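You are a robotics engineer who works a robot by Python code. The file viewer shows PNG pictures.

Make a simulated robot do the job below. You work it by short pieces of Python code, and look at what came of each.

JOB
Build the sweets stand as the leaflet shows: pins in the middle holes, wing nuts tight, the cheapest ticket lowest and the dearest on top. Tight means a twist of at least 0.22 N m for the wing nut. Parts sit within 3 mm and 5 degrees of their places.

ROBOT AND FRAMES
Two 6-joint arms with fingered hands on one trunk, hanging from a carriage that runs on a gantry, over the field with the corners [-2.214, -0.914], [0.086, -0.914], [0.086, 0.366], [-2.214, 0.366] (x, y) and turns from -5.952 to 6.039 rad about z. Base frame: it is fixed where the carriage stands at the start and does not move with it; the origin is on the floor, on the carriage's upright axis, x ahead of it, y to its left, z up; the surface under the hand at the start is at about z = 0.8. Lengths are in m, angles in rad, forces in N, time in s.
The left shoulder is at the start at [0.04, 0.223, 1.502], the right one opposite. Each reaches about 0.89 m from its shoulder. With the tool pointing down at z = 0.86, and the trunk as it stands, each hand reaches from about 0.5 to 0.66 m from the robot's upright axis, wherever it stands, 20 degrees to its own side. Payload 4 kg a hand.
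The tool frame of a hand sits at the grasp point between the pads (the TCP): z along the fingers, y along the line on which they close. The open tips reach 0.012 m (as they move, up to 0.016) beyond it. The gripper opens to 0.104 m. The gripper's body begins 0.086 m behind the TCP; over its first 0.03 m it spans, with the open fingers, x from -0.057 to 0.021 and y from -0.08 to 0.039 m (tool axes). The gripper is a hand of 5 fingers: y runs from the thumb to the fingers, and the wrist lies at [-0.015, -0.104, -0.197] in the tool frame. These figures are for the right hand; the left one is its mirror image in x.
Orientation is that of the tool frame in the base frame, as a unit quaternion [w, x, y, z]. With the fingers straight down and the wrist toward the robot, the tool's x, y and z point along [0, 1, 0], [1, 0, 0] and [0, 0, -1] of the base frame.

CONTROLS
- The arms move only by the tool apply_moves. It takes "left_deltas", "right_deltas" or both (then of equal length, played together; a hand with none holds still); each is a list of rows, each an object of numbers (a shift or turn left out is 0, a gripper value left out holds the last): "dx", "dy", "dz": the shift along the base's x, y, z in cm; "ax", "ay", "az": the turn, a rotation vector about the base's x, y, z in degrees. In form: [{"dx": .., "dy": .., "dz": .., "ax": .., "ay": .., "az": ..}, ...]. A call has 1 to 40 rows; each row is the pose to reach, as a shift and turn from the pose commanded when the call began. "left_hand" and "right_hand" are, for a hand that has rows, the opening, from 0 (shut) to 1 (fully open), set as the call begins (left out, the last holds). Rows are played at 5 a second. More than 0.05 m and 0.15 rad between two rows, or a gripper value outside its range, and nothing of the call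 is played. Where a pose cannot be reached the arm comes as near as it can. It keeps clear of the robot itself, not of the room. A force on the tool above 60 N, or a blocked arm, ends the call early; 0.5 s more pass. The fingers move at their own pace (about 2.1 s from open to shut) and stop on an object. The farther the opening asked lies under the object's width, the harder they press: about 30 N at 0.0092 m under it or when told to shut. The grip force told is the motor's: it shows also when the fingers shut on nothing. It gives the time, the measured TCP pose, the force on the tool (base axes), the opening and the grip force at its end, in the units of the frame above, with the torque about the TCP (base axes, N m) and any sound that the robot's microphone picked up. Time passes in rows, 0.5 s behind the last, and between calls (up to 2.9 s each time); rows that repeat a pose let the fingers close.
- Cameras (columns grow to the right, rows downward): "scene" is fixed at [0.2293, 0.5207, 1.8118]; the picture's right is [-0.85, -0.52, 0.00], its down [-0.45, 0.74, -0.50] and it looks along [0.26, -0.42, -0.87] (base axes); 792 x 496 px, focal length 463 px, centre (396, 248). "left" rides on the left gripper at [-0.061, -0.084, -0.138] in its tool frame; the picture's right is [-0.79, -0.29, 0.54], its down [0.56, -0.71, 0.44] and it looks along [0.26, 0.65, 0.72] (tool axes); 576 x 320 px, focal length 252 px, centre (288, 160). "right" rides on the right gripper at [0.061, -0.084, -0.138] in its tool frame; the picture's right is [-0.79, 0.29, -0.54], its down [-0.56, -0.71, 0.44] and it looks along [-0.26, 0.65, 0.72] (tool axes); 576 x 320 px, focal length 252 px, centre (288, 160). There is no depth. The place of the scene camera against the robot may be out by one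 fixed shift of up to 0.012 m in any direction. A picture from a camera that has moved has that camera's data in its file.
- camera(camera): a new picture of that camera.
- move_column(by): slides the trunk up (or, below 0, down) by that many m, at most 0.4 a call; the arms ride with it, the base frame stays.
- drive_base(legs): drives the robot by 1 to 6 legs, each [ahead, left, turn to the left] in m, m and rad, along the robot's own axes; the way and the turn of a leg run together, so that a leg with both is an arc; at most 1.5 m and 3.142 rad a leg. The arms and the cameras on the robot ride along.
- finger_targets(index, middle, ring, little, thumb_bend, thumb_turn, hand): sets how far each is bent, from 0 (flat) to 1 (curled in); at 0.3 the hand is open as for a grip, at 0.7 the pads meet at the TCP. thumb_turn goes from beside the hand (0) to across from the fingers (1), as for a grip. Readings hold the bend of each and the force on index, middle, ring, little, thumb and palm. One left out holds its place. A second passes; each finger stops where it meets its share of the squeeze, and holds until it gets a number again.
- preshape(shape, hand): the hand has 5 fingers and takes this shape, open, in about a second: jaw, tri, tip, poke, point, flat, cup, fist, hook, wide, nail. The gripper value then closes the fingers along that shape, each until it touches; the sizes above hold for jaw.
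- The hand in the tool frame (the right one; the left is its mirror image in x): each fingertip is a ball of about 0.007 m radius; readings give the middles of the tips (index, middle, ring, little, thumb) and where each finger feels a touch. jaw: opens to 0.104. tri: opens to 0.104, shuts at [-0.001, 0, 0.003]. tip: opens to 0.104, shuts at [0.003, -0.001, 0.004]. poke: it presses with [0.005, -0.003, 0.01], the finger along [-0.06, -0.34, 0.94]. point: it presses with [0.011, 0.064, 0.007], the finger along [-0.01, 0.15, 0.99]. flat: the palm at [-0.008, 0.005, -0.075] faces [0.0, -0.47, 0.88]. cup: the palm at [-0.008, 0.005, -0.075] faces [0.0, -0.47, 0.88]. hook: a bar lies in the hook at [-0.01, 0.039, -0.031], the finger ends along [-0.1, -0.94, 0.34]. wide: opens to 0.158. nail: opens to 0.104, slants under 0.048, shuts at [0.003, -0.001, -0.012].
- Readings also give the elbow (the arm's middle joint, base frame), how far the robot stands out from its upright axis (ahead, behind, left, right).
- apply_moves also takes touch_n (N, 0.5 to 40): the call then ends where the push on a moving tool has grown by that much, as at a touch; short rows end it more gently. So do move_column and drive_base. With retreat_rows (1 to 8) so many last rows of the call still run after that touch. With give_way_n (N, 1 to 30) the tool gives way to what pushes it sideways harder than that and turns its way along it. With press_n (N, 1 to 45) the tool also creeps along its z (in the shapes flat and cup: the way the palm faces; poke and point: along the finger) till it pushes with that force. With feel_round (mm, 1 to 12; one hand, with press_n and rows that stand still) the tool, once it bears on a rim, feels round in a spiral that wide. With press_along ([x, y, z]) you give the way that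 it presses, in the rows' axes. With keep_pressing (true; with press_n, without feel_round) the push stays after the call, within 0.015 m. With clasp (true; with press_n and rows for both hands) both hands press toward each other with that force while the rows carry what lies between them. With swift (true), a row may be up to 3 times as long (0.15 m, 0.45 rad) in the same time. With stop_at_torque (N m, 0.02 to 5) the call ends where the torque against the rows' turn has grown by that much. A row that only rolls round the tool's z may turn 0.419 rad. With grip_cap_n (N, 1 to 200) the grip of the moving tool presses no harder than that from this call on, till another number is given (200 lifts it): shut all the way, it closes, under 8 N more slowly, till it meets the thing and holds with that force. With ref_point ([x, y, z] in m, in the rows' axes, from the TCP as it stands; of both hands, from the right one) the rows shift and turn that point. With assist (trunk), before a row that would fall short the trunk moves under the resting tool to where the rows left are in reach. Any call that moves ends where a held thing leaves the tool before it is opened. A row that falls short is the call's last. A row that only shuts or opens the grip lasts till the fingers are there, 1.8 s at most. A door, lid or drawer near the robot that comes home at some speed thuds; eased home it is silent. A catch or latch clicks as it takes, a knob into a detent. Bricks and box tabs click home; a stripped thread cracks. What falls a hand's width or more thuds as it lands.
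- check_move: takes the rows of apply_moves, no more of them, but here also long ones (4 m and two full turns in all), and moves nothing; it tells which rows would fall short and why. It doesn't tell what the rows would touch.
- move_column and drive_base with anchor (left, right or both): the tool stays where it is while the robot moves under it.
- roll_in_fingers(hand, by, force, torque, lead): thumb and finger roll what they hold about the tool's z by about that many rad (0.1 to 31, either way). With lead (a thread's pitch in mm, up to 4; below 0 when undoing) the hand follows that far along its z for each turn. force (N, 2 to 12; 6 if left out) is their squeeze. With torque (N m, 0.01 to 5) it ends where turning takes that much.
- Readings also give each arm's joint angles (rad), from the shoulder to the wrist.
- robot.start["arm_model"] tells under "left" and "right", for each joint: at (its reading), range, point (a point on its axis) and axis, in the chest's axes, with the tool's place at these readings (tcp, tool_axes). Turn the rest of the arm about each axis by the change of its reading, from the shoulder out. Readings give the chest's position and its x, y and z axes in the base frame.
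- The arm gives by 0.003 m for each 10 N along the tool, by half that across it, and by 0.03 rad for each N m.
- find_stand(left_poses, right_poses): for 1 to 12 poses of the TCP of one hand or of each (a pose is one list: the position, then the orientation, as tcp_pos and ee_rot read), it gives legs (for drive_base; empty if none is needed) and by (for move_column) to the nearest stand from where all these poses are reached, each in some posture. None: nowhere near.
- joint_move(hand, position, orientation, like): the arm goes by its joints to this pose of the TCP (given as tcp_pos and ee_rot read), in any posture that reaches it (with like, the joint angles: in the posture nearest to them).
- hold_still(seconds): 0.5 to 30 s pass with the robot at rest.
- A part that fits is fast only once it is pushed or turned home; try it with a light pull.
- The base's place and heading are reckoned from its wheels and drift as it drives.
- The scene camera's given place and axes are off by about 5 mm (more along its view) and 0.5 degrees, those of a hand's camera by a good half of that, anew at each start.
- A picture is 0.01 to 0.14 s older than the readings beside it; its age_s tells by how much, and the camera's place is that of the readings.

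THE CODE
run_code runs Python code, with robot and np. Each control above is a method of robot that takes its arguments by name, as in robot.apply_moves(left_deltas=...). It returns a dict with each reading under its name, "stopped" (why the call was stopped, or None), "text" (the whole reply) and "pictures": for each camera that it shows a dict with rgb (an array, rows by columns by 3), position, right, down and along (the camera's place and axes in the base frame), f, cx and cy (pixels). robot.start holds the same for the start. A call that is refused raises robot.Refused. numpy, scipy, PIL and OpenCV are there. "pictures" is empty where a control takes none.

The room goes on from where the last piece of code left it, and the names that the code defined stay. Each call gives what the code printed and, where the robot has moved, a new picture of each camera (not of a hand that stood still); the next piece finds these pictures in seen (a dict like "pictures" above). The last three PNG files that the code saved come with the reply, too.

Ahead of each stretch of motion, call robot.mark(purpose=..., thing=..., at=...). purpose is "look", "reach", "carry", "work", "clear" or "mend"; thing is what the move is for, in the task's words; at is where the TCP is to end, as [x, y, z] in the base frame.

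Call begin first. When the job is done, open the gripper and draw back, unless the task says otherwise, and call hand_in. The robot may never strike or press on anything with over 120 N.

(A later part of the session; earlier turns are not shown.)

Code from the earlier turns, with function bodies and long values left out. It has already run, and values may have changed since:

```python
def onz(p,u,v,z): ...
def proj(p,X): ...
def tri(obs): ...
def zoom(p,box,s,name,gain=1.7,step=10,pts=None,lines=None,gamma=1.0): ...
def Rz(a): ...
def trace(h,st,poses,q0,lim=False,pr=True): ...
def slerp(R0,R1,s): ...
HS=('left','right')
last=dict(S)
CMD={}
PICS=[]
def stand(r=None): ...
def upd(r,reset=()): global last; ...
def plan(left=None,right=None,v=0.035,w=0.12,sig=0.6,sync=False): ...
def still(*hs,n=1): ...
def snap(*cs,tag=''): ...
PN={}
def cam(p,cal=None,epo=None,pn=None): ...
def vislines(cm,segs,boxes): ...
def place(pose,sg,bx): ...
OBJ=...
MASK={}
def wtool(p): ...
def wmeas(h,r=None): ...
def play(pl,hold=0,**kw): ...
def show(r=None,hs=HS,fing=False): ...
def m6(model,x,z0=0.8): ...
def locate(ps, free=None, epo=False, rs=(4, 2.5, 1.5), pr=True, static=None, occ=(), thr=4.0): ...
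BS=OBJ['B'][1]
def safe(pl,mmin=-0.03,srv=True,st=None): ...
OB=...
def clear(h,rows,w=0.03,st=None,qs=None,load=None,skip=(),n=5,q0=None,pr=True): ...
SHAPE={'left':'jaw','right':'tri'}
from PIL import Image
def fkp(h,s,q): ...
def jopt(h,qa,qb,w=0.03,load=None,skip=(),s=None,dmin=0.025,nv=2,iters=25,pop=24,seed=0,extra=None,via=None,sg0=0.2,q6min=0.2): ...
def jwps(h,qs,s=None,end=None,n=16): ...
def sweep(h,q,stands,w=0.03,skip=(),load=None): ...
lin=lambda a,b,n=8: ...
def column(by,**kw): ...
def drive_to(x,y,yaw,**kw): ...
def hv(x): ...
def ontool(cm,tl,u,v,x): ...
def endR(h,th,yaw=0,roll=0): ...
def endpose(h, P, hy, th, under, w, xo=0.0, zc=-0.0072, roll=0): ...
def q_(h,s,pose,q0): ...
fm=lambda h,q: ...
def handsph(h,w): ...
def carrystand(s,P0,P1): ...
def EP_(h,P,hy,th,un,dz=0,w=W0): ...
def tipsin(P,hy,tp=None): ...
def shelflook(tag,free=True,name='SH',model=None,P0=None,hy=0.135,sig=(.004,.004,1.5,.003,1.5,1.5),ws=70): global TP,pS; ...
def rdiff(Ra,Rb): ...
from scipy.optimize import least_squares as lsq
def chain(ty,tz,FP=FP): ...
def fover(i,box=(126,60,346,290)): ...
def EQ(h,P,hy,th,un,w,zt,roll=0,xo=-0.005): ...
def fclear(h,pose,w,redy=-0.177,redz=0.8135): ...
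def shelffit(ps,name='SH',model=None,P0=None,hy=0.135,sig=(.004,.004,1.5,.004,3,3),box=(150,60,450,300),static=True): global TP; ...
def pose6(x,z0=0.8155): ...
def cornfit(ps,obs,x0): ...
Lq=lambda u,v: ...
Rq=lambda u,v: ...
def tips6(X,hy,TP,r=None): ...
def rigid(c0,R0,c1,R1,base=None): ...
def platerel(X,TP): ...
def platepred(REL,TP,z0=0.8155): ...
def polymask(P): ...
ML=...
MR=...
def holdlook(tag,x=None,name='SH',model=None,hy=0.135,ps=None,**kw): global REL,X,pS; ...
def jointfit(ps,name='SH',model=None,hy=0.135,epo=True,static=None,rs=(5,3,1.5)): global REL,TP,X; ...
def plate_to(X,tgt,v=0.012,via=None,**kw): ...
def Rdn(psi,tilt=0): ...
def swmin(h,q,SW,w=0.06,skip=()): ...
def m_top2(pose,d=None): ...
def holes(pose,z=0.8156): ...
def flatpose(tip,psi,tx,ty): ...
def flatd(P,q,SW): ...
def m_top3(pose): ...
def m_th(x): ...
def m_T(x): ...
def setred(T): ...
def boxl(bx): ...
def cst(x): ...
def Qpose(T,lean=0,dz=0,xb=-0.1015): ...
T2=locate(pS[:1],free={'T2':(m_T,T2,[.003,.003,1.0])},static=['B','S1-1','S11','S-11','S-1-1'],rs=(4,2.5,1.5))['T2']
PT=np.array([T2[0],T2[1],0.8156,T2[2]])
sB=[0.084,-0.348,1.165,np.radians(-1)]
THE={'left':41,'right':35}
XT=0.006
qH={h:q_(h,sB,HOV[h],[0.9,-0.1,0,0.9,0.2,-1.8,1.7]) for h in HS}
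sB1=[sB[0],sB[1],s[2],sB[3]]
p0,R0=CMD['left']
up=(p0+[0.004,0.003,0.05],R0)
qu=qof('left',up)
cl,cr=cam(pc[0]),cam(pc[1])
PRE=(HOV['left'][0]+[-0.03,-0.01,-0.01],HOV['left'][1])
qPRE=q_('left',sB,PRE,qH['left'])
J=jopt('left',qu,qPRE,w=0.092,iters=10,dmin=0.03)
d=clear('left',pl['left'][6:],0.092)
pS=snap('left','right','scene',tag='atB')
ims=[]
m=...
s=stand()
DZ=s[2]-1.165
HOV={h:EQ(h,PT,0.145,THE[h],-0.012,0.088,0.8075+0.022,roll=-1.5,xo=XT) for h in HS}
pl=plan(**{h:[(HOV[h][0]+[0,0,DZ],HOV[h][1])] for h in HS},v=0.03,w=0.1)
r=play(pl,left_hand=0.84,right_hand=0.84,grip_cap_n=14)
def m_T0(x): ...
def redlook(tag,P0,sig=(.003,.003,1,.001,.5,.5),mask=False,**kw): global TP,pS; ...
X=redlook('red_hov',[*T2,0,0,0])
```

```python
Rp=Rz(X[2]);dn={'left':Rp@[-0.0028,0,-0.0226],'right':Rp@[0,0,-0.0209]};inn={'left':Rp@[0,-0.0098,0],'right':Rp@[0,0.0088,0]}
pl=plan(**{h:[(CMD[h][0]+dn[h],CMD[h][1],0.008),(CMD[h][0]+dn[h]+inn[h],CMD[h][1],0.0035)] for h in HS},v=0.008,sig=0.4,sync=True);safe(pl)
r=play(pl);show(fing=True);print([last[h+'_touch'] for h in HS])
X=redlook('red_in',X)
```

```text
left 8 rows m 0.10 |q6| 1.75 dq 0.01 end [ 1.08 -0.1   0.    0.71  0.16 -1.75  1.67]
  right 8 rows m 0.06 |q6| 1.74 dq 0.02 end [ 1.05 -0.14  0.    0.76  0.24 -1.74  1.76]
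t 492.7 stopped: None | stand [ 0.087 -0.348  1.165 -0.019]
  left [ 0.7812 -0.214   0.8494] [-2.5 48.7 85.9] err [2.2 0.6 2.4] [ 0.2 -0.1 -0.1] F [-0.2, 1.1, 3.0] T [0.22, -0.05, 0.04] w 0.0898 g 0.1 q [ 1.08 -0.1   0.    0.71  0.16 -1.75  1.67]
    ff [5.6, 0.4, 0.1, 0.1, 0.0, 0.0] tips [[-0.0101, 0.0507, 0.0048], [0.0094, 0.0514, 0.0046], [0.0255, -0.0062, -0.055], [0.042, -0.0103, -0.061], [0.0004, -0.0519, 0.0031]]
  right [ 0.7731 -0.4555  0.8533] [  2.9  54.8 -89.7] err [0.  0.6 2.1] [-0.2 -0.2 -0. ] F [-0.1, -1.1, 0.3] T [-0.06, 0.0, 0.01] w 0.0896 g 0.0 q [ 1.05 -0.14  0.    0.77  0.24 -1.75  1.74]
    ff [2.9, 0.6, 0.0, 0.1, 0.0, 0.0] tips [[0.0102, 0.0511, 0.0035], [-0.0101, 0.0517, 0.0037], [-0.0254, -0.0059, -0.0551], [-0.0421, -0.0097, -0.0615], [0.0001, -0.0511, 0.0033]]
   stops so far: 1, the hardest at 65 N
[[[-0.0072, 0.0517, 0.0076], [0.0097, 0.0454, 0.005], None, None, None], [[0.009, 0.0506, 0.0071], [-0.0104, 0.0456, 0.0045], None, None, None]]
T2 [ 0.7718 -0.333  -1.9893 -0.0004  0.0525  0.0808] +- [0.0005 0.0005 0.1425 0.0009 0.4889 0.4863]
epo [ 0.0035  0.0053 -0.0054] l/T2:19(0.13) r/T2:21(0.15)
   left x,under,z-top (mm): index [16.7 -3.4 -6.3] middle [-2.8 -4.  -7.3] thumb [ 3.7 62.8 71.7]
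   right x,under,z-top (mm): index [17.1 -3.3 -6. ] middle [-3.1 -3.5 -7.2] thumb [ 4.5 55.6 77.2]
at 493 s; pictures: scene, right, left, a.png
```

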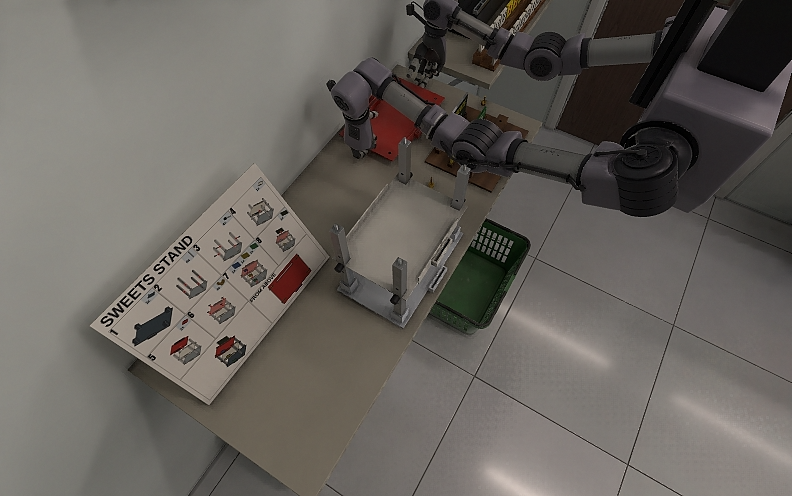

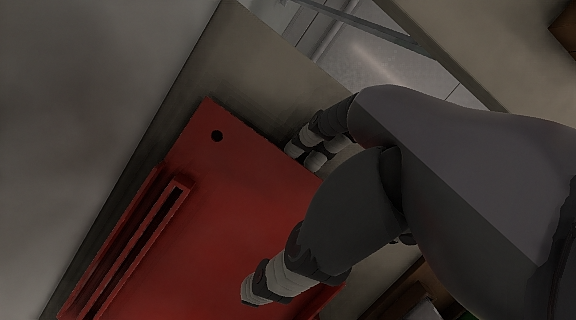

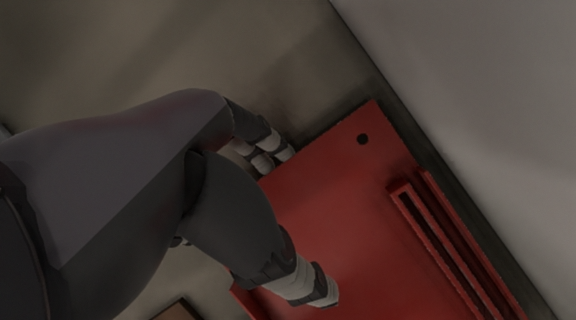

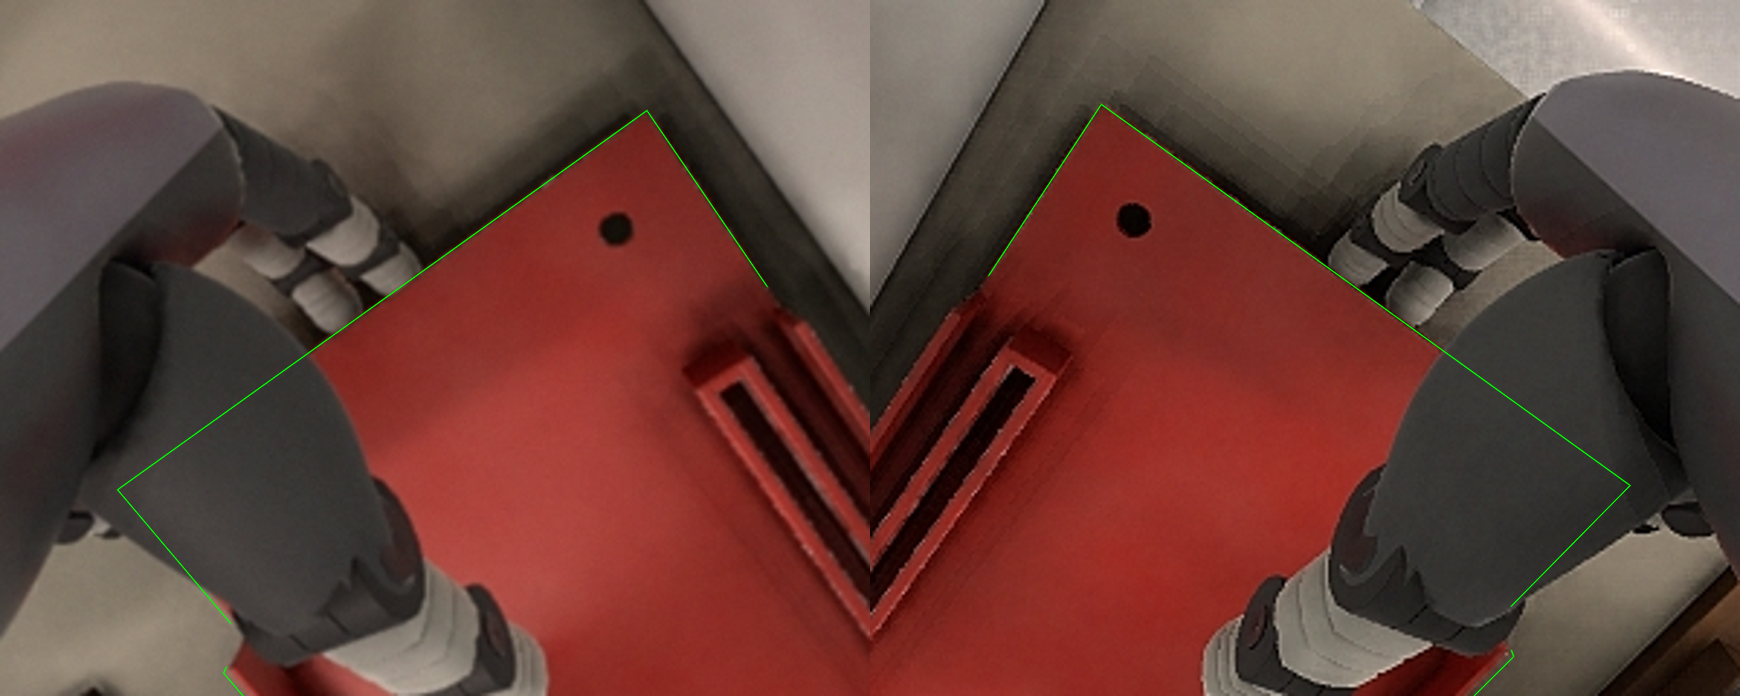

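```python
def circsegs(c,r,z,n=6):
    P=[[c[0]+r*np.cos(a),c[1]+r*np.sin(a),z] for a in np.linspace(0,2*np.pi,n+1)];return list(zip(P[:-1],P[1:]))
def m_sh(pose,x):
    xa,xb,hs,zt,wl=x;sg=[]
    for (a,b,h) in((xa,xb,hs),(xa+wl,xb-wl,hs-wl)):sg+=[([a,-h,zt],[a,h,zt]),([b,-h,zt],[b,h,zt]),([a,h,zt],[b,h,zt]),([a,-h,zt],[b,-h,zt])]
    for j in(1,-1):sg+=[([xa,j*hs,zt],[xa,j*hs,0.8156]),([xa,j*hs,0.8156],[xb,j*hs,0.8156])]
    return place(pose,sg,[([(xa+xb)/2,0,(zt+0.8156)/2],[(xb-xa)/2-.0003,hs-.0003,(zt-0.8156)/2-.0003])])
pp=[p for p in PICS if p['tag'] in('red_hov','red_in','atB') and p['cam']!='scene']
cl=cam(pp[-2]);cr=cam(pp[-1]);Ti=lambda Y,T=X:(Y-np.r_[T[:2],0])@Rz(T[2])
for z in(0.832,0.836):print([np.round(Ti(onz(cl,*Lq(*u),z)),4) for u in((695,388),(752,356),(719,393),(738,381))])
def m_all(x):
    a=m_T(x[:3]);b=m_sh(x[:3],x[3:]);return list(a[0])+list(b[0]),list(a[1])+list(b[1])
xs=locate(pp,free={'T2':(m_all,[*X[:3],0.0655,0.080,0.078,0.835,0.0035],[.002,.002,.5,.003,.003,.003,.003,.001])},static=['B'],rs=(6,4,2.5,1.5))['T2']
m=m_all(xs);Image.fromarray(np.hstack([zoom(cl,(300,80,480,300),4,None,step=0,gain=2,lines=vislines(cl,*m),pts=holes(xs[:3])),zoom(cr,(96,80,276,300),4,None,step=0,gain=2,lines=vislines(cr,*m),pts=holes(xs[:3]))])).save('b.png')
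robot.mark(purpose='reach',thing='red top',at=list(CMD['right'][0]))
OBJ['T2'][3]=len(PICS)-1
play(still('left','right',n=4),left_hand=0.58,right_hand=0.58,grip_cap_n=14);show(fing=True)
pS=snap('left','right','scene',tag='red_curl')
```

```text
[array([0.0631, 0.0848, 0.832 ]), array([0.0781, 0.0842, 0.832 ]), array([0.067 , 0.0805, 0.832 ]), array([0.0723, 0.0807, 0.832 ])]
[array([0.0631, 0.0867, 0.836 ]), array([0.0777, 0.0861, 0.836 ]), array([0.0669, 0.0825, 0.836 ]), array([0.072 , 0.0826, 0.836 ])]
T2 [ 0.7715 -0.3325 -2.0306  0.0669  0.0778  0.076   0.8341  0.    ] +- [0.0003 0.0003 0.0423 0.0001 0.0001 0.0002 0.0005 0.0001]
epo [ 0.0035  0.0053 -0.0054] l/T2:110(0.13) l/B:19(0.26) r/T2:56(0.15) l/T2:73(0.10) r/T2:94(0.11) l/T2:66(0.12) r/T2:81(0.13)
t 495.0 stopped: None | stand [ 0.086 -0.348  1.165 -0.019]
  left [ 0.7796 -0.2163  0.847 ] [-2.3 49.1 86. ] err [ 0.6 -1.7 -0. ] [-0.2 -0.  -0.2] F [0.1, 0.5, -0.7] T [-0.06, -0.02, 0.03] w 0.0607 g 0.0 q [ 1.08 -0.1   0.    0.71  0.16 -1.75  1.67]
    ff [0.4, 1.0, 0.1, 0.1, 0.0, 0.1] tips [[-0.0099, 0.0383, 0.0044], [0.0101, 0.0384, 0.004], [0.0255, -0.0062, -0.055], [0.042, -0.0097, -0.0622], [0.0004, -0.0381, 0.0031]]
  right [ 0.7722 -0.4548  0.8511] [  2.8  54.8 -89.6] err [-0.9  1.2 -0.1] [-0.2 -0.1  0.1] F [-0.1, -0.3, -0.4] T [0.06, 0.02, 0.01] w 0.0622 g 0.1 q [ 1.05 -0.14  0.    0.76  0.24 -1.74  1.74]
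    ff [0.9, 0.7, 0.0, 0.0, 0.0, 0.0] tips [[0.0091, 0.0384, 0.0047], [-0.0104, 0.0378, 0.0045], [-0.0254, -0.0059, -0.0551], [-0.0421, -0.0097, -0.0615], [-0.0001, -0.0385, 0.0024]]
   stops so far: 1, the hardest at 65 N
at 495 s; pictures: scene, right, left, b.png
```

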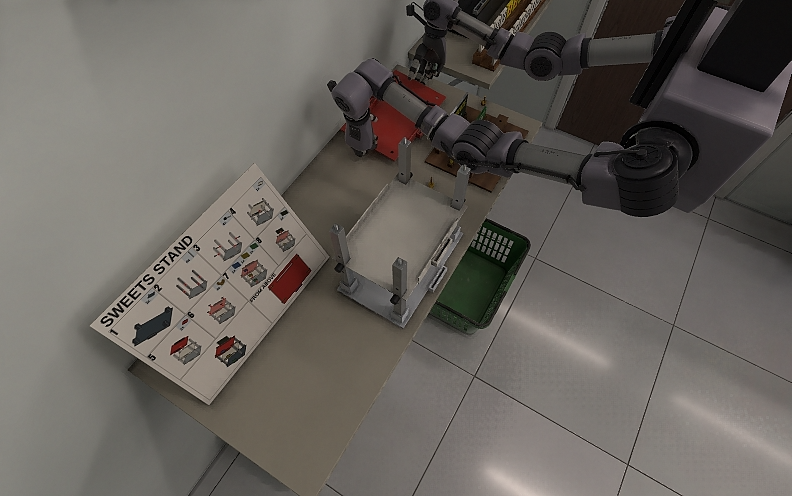

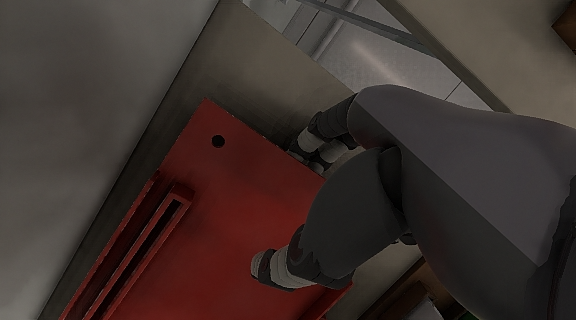

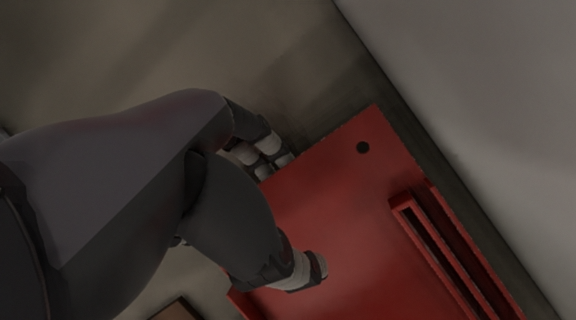

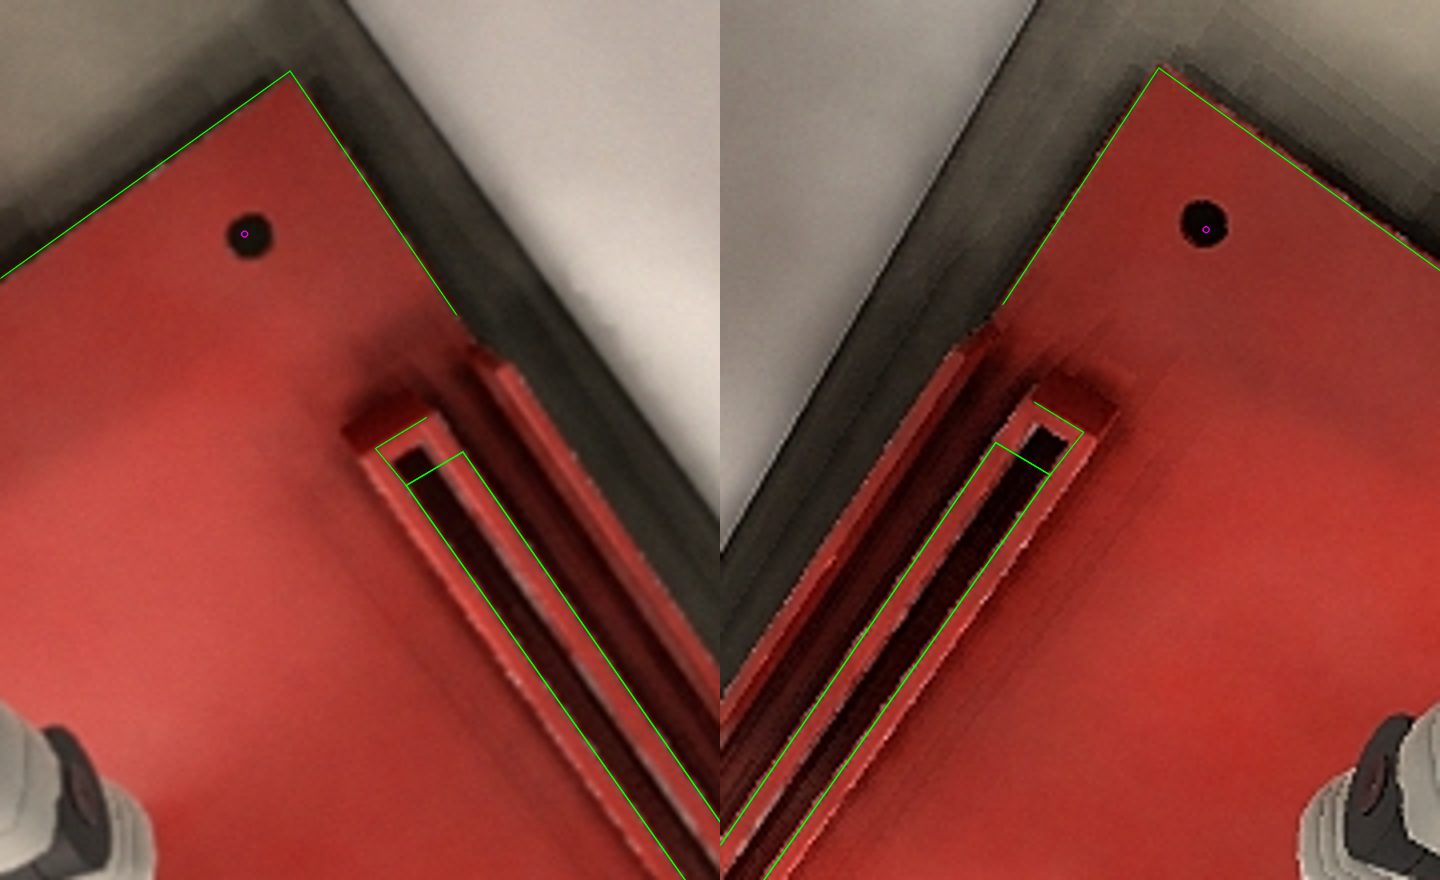

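```python
xs=locate(pp,free={'T2':(m_all,[*xs[:3],0.063,0.078,0.085,0.833,0.004],[.002,.002,.5,.002,.002,.002,.002,.0007])},static=['B'],rs=(2.5,2,1.5))['T2'];SD=xs[3:].copy()
def m_R(x):
    a=m_T(x[:3]);b=m_sh(x[:3],SD);return list(a[0])+list(b[0]),list(a[1])+list(b[1])
m_T0=m_R
def bestfit(ps,P0,dz=(0,),name='T2',model=None,sig=(.003,.003,1.5,.004,2,2),**kw):
    model=model or m_R;X=P0
    X=locate(ps[:2],free={name:(lambda x:m6(model,x,0.8155),list(P0),list(sig))},static=[k for k in OBJ if k!=name],rs=(7,4),pr=False)[name]
    return shelffit(ps,name=name,model=model,P0=list(X),sig=sig,**kw)
X=bestfit(pS,[X[0]-0.001,X[1],X[2],0.0105,0,0]);tips6(X,0.1448,TP)
```

```text
T2 [ 0.7715 -0.3326 -2.03    0.0626  0.0781  0.084   0.8305  0.0047] +- [0.0003 0.0003 0.0429 0.0001 0.0001 0.0002 0.0003 0.0001]
epo [ 0.0035  0.0053 -0.0054] l/T2:111(0.15) l/B:19(0.27) r/T2:59(0.17) l/T2:76(0.17) r/T2:93(0.14) l/T2:71(0.21) r/T2:81(0.16)
T2 [ 0.7703 -0.336  -2.5821  0.016  -3.3866  7.4216] +- [0.0004 0.0005 0.1818 0.0012 0.5841 0.447 ]
epo [ 0.0035  0.0053 -0.0054] l/T2:45(0.28) r/T2:51(0.25)
   left x,under,z-top (mm): index [16.8  2.3 -4.9] middle [-3.   1.9 -7.8] thumb [-2.2 54.6 48.5]
   right x,under,z-top (mm): index [ 19.8  10.1 -20.2] middle [  0.4  10.2 -22.7] thumb [ 0.1 48.6 44.1]
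at 495 s; pictures: a.png
```

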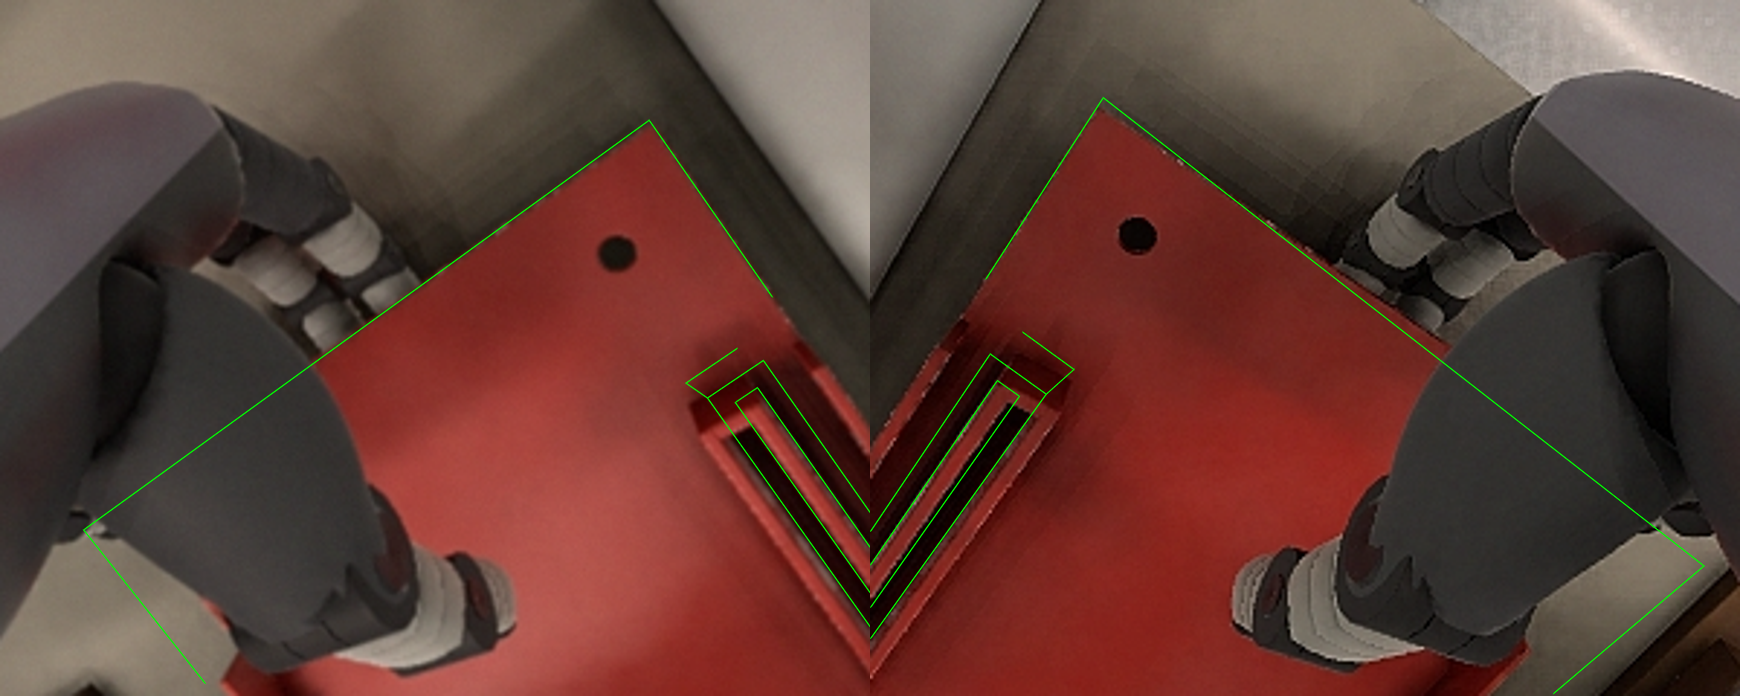

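```python
def cornfit3(ps,obs,x0,sig=(.01,.01,5,.01,5,5)):
    def f(x):
        c,R=pose6(x);return np.r_[np.concatenate([proj(cam(ps[j]),c+R@np.array(P))-uv for j,P,uv in obs]),(x-np.array(x0))/sig*0.5]
    s=lsq(f,x0,x_scale=[.001,.001,.5,.001,.5,.5]);print(np.round(s.x,4),'rms',np.sqrt(np.mean(s.fun**2)));return s.x
for q in pS[:2]:PN[q['i']]=np.zeros(6)
obs=[(0,(.0925,.1448,0),Lq(650,121)),(0,(.07,.125,0),Lq(617,254)),(0,(.0626,.084,.015),Lq(700,437)),(0,(.078,.084,.015),Lq(762,398)),
(1,(.0925,-.1448,0),Rq(1101,109)),(1,(.07,-.125,0),Rq(1137,236)),(1,(.0626,-.084,.015),Rq(1058,411)),(1,(.078,-.084,.015),Rq(1004,378))]
x=cornfit3(pS,obs,[0.7705,-0.333,-2,0.011,0,0])
X=shelffit(pS,name='T2',model=m_R,P0=list(x),sig=(.002,.002,1,.002,1,1));tips6(X,0.1448,TP);print([last[h+'_touch'] for h in HS])
```

```text
[ 0.7672 -0.3348 -1.8326  0.0127  1.1141 -3.7037] rms 0.5959603992495605
T2 [ 0.7672 -0.3356 -1.6436  0.0132  0.2851 -4.2496] +- [0.0004 0.0005 0.0807 0.0008 0.3508 0.3996]
epo [ 0.0035  0.0053 -0.0054] l/T2:65(0.22) r/T2:73(0.21)
   left x,under,z-top (mm): index [ 19.5   4.2 -14.6] middle [ -0.5   3.6 -13.5] thumb [11.4 52.7 44.7]
   right x,under,z-top (mm): index [ 17.9   9.3 -12.7] middle [ -1.5   9.6 -11.2] thumb [11.9 52.  51.7]
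[[[-0.0092, 0.034, -0.0033], [0.0112, 0.0338, -0.0007], None, None, None], [[0.009, 0.036, -0.0071], [-0.0109, 0.0328, 0.0003], None, None, None]]
at 495 s; pictures: a.png
```

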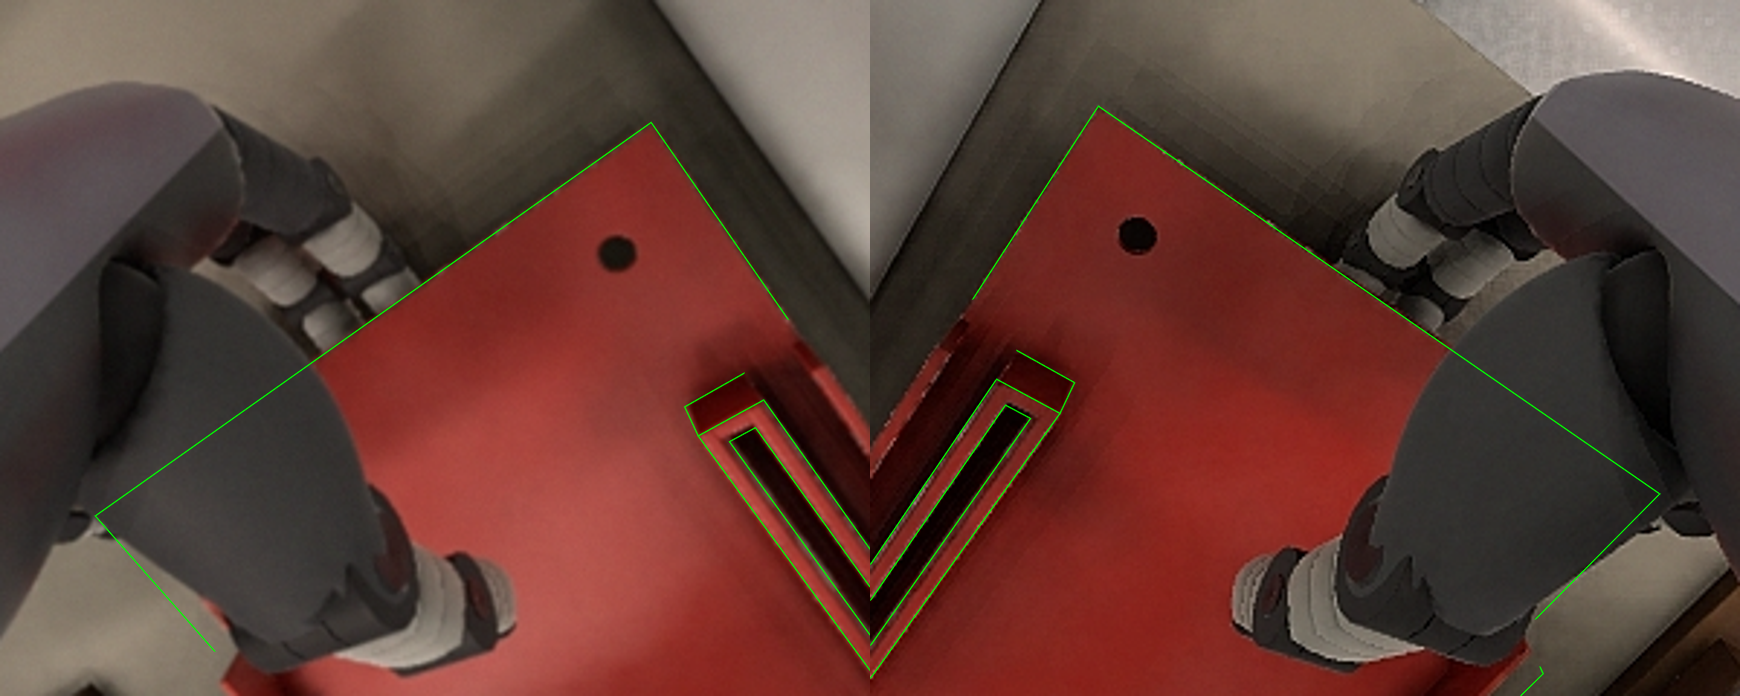

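```python
X0=X.copy()
play(still('left','right',n=8),left_hand=0.0,right_hand=0.0,grip_cap_n=16);show(fing=True);print([last[h+'_touch'] for h in HS])
pS=snap('left','right','scene',tag='red_shut')
for q,m in zip(pS,(ML,MR)):MASK[q['i']]=m
Image.fromarray(np.hstack([zoom(cam(q),b,2.9,None,step=0,gain=2) for q,b in zip(pS,((150,60,450,300),(126,60,426,300)))])).save('a.png')
```

```text
t 501.0 stopped: None | stand [ 0.085 -0.349  1.166 -0.019]
  left [ 0.7798 -0.2145  0.8489] [-2.3 49.2 86. ] err [0.8 0.1 1.9] [-0.3 -0.  -0.2] F [-0.1, 3.5, 0.3] T [-0.12, -0.03, -0.01] w 0.013 g 16.3 q [ 1.08 -0.1   0.    0.71  0.17 -1.75  1.67]
    ff [10.2, 6.7, 0.0, 0.0, 15.4, 0.0] tips [[-0.0083, 0.0279, 0.004], [0.0105, 0.0286, 0.0038], [0.0277, -0.0042, -0.0647], [0.0425, -0.0072, -0.0706], [-0.0015, 0.016, -0.0031]]
  right [ 0.7724 -0.4548  0.8506] [  2.8  55.  -89.6] err [-0.7  1.2 -0.6] [ 0.  -0.1  0.2] F [-0.1, -2.2, 0.1] T [0.07, 0.0, 0.02] w 0.0146 g 16.1 q [ 1.05 -0.14  0.    0.76  0.24 -1.74  1.74]
    ff [7.2, 5.5, 0.0, 0.1, 10.4, 0.0] tips [[0.0078, 0.0284, 0.0039], [-0.0099, 0.0289, 0.0038], [-0.0269, -0.0046, -0.0647], [-0.0432, -0.007, -0.0706], [0.003, 0.0169, -0.0038]]
   stops so far: 1, the hardest at 65 N
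[[[-0.0085, 0.0292, -0.0071], [0.01, 0.0245, 0.0012], None, None, [-0.0023, 0.0202, 0.0]], [[0.0079, 0.0281, -0.0067], [-0.0103, 0.0249, 0.0017], None, None, [0.0022, 0.0209, -0.0004]]]
at 501 s; pictures: scene, right, left, a.png
```

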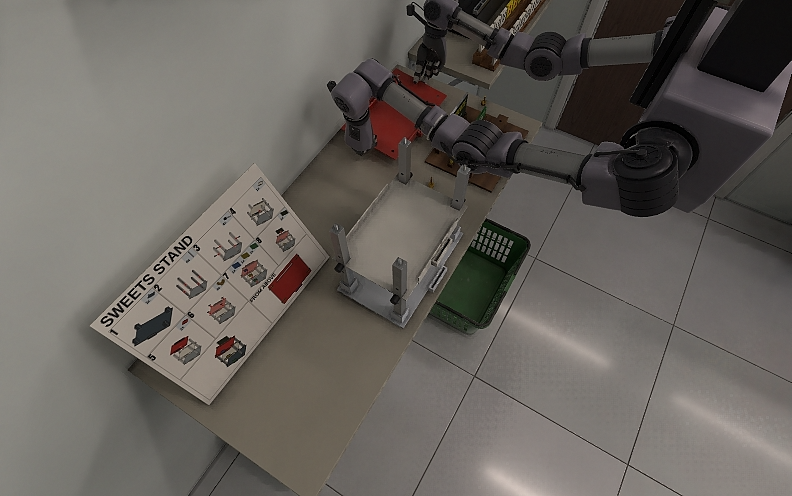

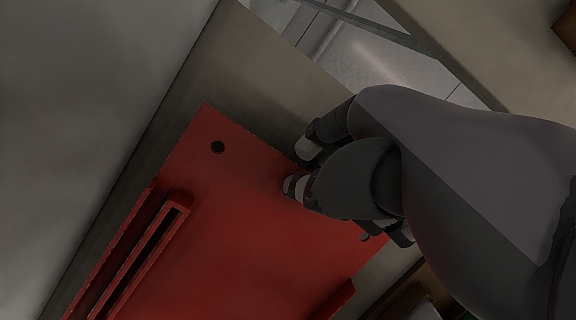

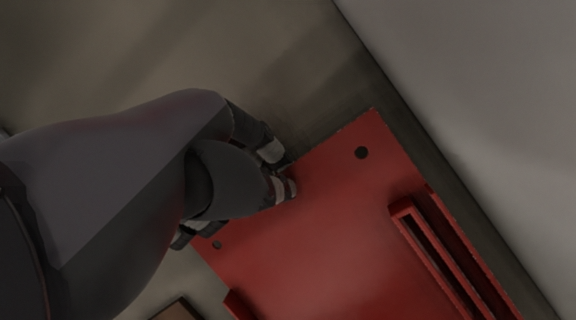

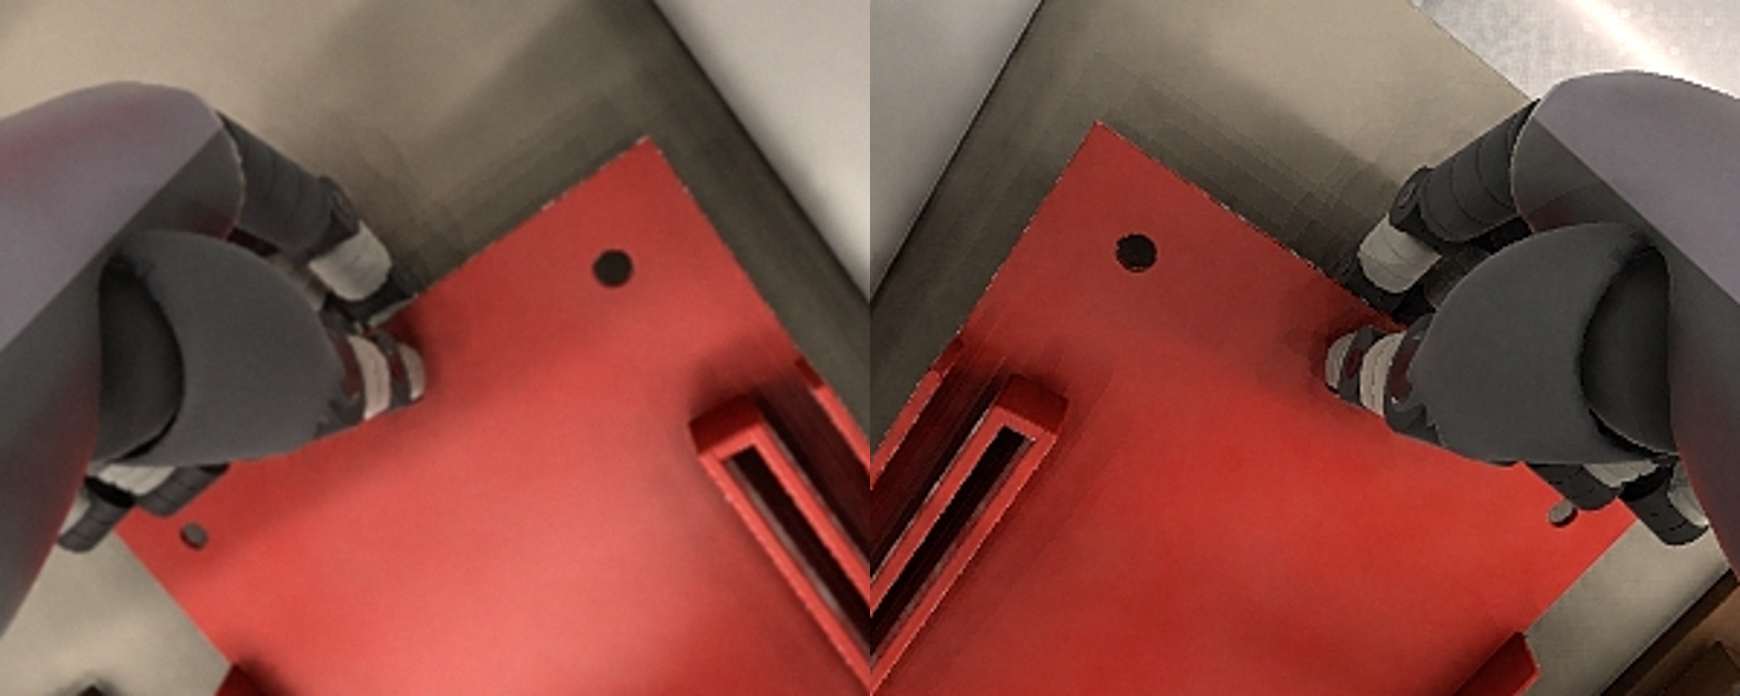

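```python
def m_R2(x):
    a=m_R(x);sg=[]
    for i in(1,-1):
        for j in(1,-1):sg+=circsegs((i*.07,j*.125),0.0044,0.8156,5)
    return a
obs=[(0,(.0925,.1448,0),Lq(648,136)),(0,(.07,.125,0),Lq(613,268)),(0,(-.07,.125,0),Lq(194,536)),(0,(.0626,.084,.015),Lq(697,455)),(0,(.078,.084,.015),Lq(765,420)),
(1,(.0925,-.1448,0),Rq(1096,121)),(1,(.07,-.125,0),Rq(1136,252)),(1,(-.07,-.125,0),Rq(1562,513)),(1,(.0626,-.084,.015),Rq(1057,432)),(1,(.078,-.084,.015),Rq(1001,398))]
x=cornfit3(pS,obs,X0)
X=shelffit(pS,name='T2',model=m_R,P0=list(x),sig=(.002,.002,1,.002,1,1));tips6(X,0.1448,TP);REL=platerel(X,TP)
for h in HS:CMD[h]=(CMD[h][0],CMD[h][1])
for k in('red','redlipF','redlipB'):OB.pop(k,None)
c0,R0=pose6(X);c1=c0+[-0.02,0,0.02];G=rigid(c0,R0,c1,Rz(X[2]))
pl=plan(left=[G['left']],right=[G['right']],v=0.008,w=0.025,sync=True);safe(pl)
ZC=1.132
s0=np.array(stand());s1=s0+[0,0,ZC-c1[2],0];s2=np.array(carrystand(s1,[*c1[:2],ZC,X[2]],[BS[0],BS[1],ZC,BS[2]]));s3=s2-[0,0,ZC-1.07,0];print(s1,np.round(s2,4))
for h in HS:
    q=trace(h,stand(),pl[h],last[h+'_joint angles'],pr=False)[-1]
    for a,b in((s0,s1),(s1,s2),(s2,s3)):sweep(h,q,lin(a,b,16),0.012)
    clear(h,[fkp(h,list(s1),q)],w=0.012,st=list(s1),qs=[q])
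```

```text
[ 0.7654 -0.3357 -1.4851  0.0156  0.3684 -6.1148] rms 0.5901483253866543
T2 [ 0.7654 -0.3357 -1.6023  0.0152 -0.003  -6.4645] +- [0.0004 0.0004 0.0862 0.0005 0.2062 0.1519]
epo [ 0.0035  0.0053 -0.0054] l/T2:64(0.20) r/T2:80(0.26)
   left x,under,z-top (mm): index [19.8  8.3 -7.5] middle [ 1.   7.4 -6.3] thumb [14.2 10.6  6.7]
   right x,under,z-top (mm): index [18.3 12.6 -7.6] middle [ 0.6 12.3 -6.4] thumb [14.7 12.9  6.6]
  left 7 rows m 0.11 |q6| 1.74 dq 0.03 end [ 1.13 -0.09  0.    0.66  0.18 -1.86  1.7 ]
  right 7 rows m 0.05 |q6| 1.73 dq 0.03 end [ 1.1  -0.14  0.    0.73  0.27 -1.86  1.8 ]
[ 0.0848 -0.3486  1.4476 -0.0186] [-0.1527  0.0399  1.4476 -0.0037]
  sweep left [0.03 0.03 0.03 0.03 0.03 0.03 0.03 0.03 0.03 0.03 0.03 0.03 0.03 0.03 0.03 0.03]
  sweep left [0.03  0.046 0.062 0.078 0.094 0.089 0.076 0.07  0.075 0.071 0.069 0.067 0.052 0.045 0.045 0.055]
  sweep left [0.055 0.052 0.049 0.047 0.044 0.042 0.04  0.038 0.037 0.036 0.035 0.035 0.035 0.035 0.035 0.035]
  clear left wall-hand40 30mm@0; wall-arm21 85mm@0; post1-1-hand21 163mm@0; upshelf-arm21 184mm@0; upshelf-hand39 198mm@0
  sweep right [0.04  0.04  0.04  0.04  0.04  0.04  0.04  0.04  0.04  0.04  0.04  0.04  0.04  0.04  0.028 0.01 ]
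  sweep right [0.01  0.023 0.029 0.037 0.052 0.072 0.096 0.122 0.149 0.147 0.122 0.1   0.077 0.058 0.05  0.056]
  sweep right [0.056 0.053 0.05  0.047 0.044 0.042 0.039 0.035 0.032 0.029 0.026 0.023 0.021 0.019 0.018 0.017]
  clear right upbr2-arm21 10mm@0; upbr2-hand39 30mm@0; wall-hand40 40mm@0; wall-arm21 100mm@0; upshelf-arm21 183mm@0
at 501 s; pictures: scene, a.png
```

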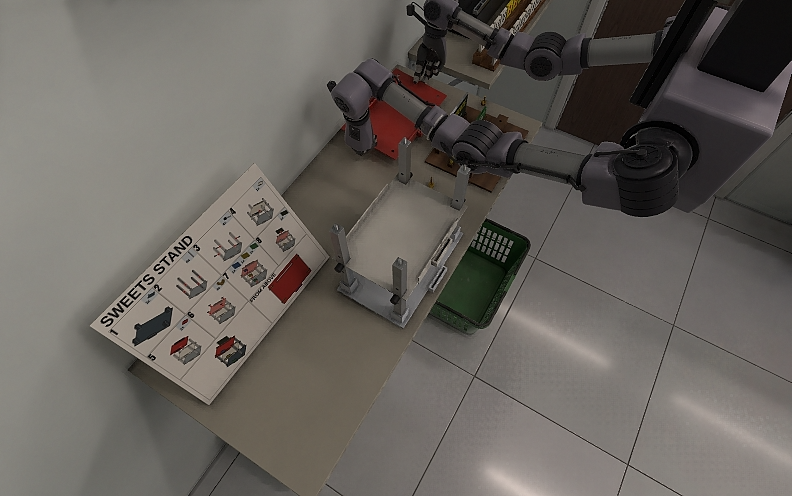

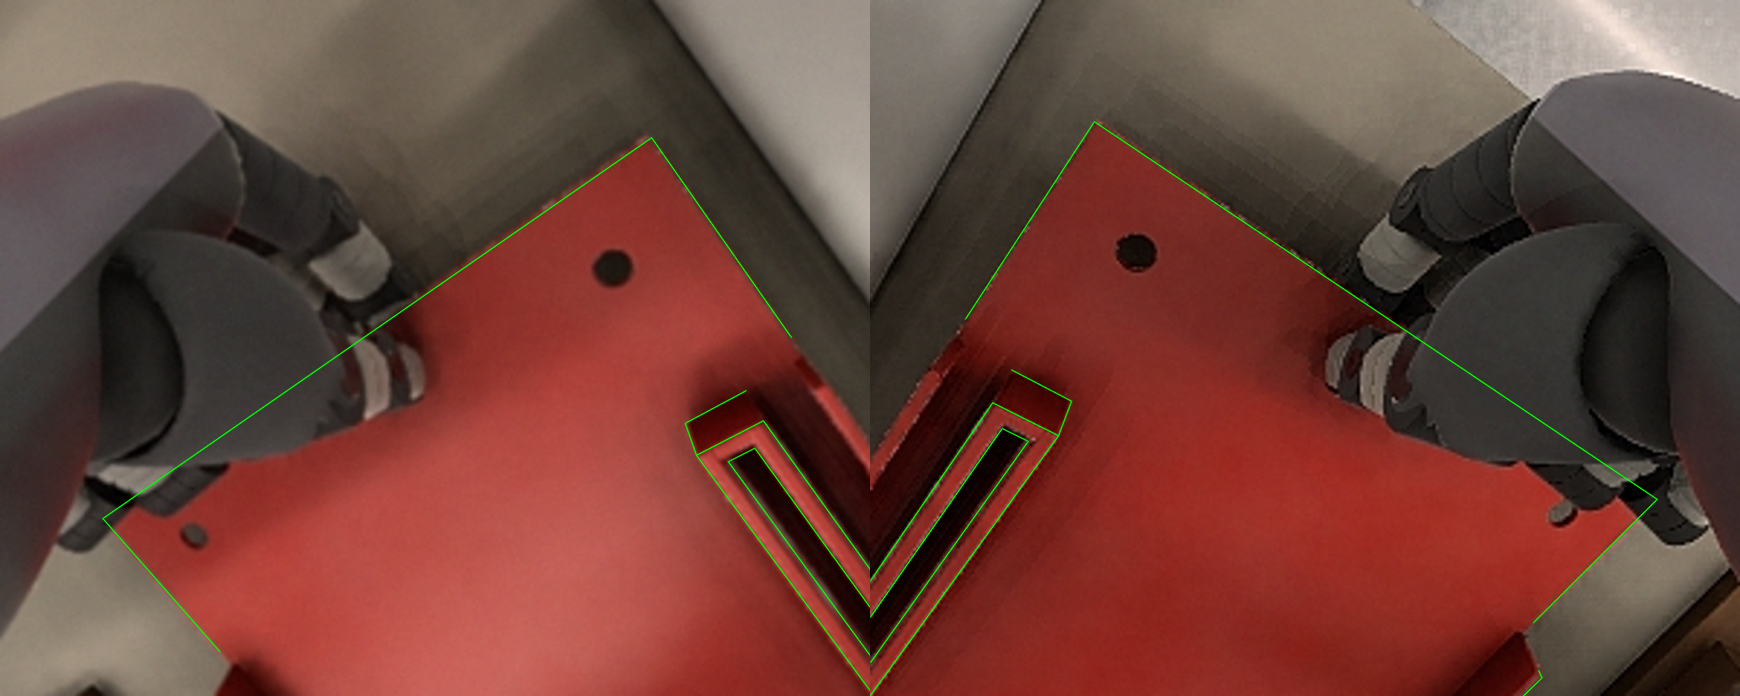

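```python
c1=c0+[-0.03,0,0.022];G=rigid(c0,R0,c1,Rz(X[2]));V=rigid(c0,R0,c0+[-0.004,0,0.014],slerp(R0,Rz(X[2]),0.6))
pl=plan(left=[V['left'],G['left']],right=[V['right'],G['right']],v=0.008,w=0.025,sync=True);safe(pl)
ZC=1.121
s1=s0+[0,0,ZC-c1[2],0];s2=np.array(carrystand(s1,[*c1[:2],ZC,X[2]],[BS[0],BS[1],ZC,BS[2]]));s3=s2-[0,0,ZC-1.07,0]
for h in HS:
    q=trace(h,stand(),pl[h],last[h+'_joint angles'],pr=False)[-1]
    clear(h,[fkp(h,list(s1),q)],w=0.012,st=list(s1),qs=[q],n=2);clear(h,[fkp(h,list(s3),q)],w=0.012,st=list(s3),qs=[q],n=3)
robot.mark(purpose='carry',thing='red top',at=[float(BS[0]+0.01),float(BS[1]-0.12),1.09])
r=play(pl);show(fing=True);assert not r['stopped']
def redhold(tag,**kw):
    global pS,REL,X
    pS=snap('left','right','scene',tag=tag);MASK[pS[0]['i']]=ML;MASK[pS[1]['i']]=MR
    x=platepred(REL,{h:wtool(q) for h,q in zip(HS,pS)});print('pred',np.round(x,4))
    X=shelffit(pS,name='T2',model=m_R,P0=list(x),sig=(.002,.002,1,.002,1,1),**kw);tips6(X,0.1448,TP);REL=platerel(X,TP);return X
X=redhold('red_lift')
```

```text
left 9 rows m 0.08 |q6| 1.73 dq 0.07 end [ 1.08 -0.1   0.    0.78  0.18 -1.93  1.71]
  right 9 rows m 0.05 |q6| 1.73 dq 0.06 end [ 1.05 -0.15  0.    0.84  0.26 -1.92  1.82]
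  clear left wall-hand40 40mm@0; wall-arm21 96mm@0
  clear left post11-hand1 35mm@0; post-11-hand19 41mm@0; shelf-hand0 111mm@0
  clear right upbr2-arm21 21mm@0; upbr2-hand39 41mm@0
  clear right post-1-1-hand18 17mm@0; post1-1-hand1 30mm@0; shelf-hand0 113mm@0
t 503.2 stopped: None | stand [ 0.085 -0.349  1.166 -0.019]
  left [ 0.7524 -0.2142  0.8681] [ 7.3 48.9 93.5] err [1.6 0.4 0.3] [-0.1 -0.2  0.1] F [-0.3, 3.2, -1.5] T [-0.09, -0.02, -0.01] w 0.0131 g 16.0 q [ 1.07 -0.11  0.    0.81  0.18 -1.94  1.72]
    ff [11.2, 7.0, 0.1, 0.0, 16.8, 0.0] tips [[-0.0083, 0.0279, 0.004], [0.0105, 0.0286, 0.0038], [0.0277, -0.0042, -0.0647], [0.0425, -0.0072, -0.0706], [-0.0015, 0.016, -0.0031]]
  right [ 0.7454 -0.4561  0.8695] [ -8.5  54.7 -99.2] err [ 0.1 -0.  -2.3] [ 0.  -0.1 -0.2] F [0.1, -3.8, -1.3] T [0.02, -0.04, 0.0] w 0.0138 g 16.1 q [ 1.03 -0.14  0.    0.87  0.27 -1.93  1.81]
    ff [8.8, 6.4, 0.0, 0.0, 13.0, 0.1] tips [[0.0078, 0.0284, 0.0039], [-0.0099, 0.0289, 0.0038], [-0.0269, -0.0046, -0.0647], [-0.0432, -0.007, -0.0706], [0.003, 0.0169, -0.0038]]
   stops so far: 1, the hardest at 65 N
pred [ 0.7359 -0.3358 -1.4395  0.0363  0.0104 -0.0484]
T2 [ 0.7356 -0.3355 -1.8138  0.0354 -0.1244  0.5278] +- [0.0004 0.0004 0.0786 0.0005 0.1902 0.1655]
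epo [ 0.0035  0.0053 -0.0054] l/T2:72(0.28) l/B:4(0.05) r/T2:80(0.19)
   left x,under,z-top (mm): index [20.1  7.9 -6.2] middle [ 1.3  7.2 -5.1] thumb [14.3 10.3  8. ]
   right x,under,z-top (mm): index [18.6 11.9 -6.8] middle [ 0.9 11.6 -5.7] thumb [14.9 12.1  7.4]
at 503 s; pictures: scene, right, left, a.png
```

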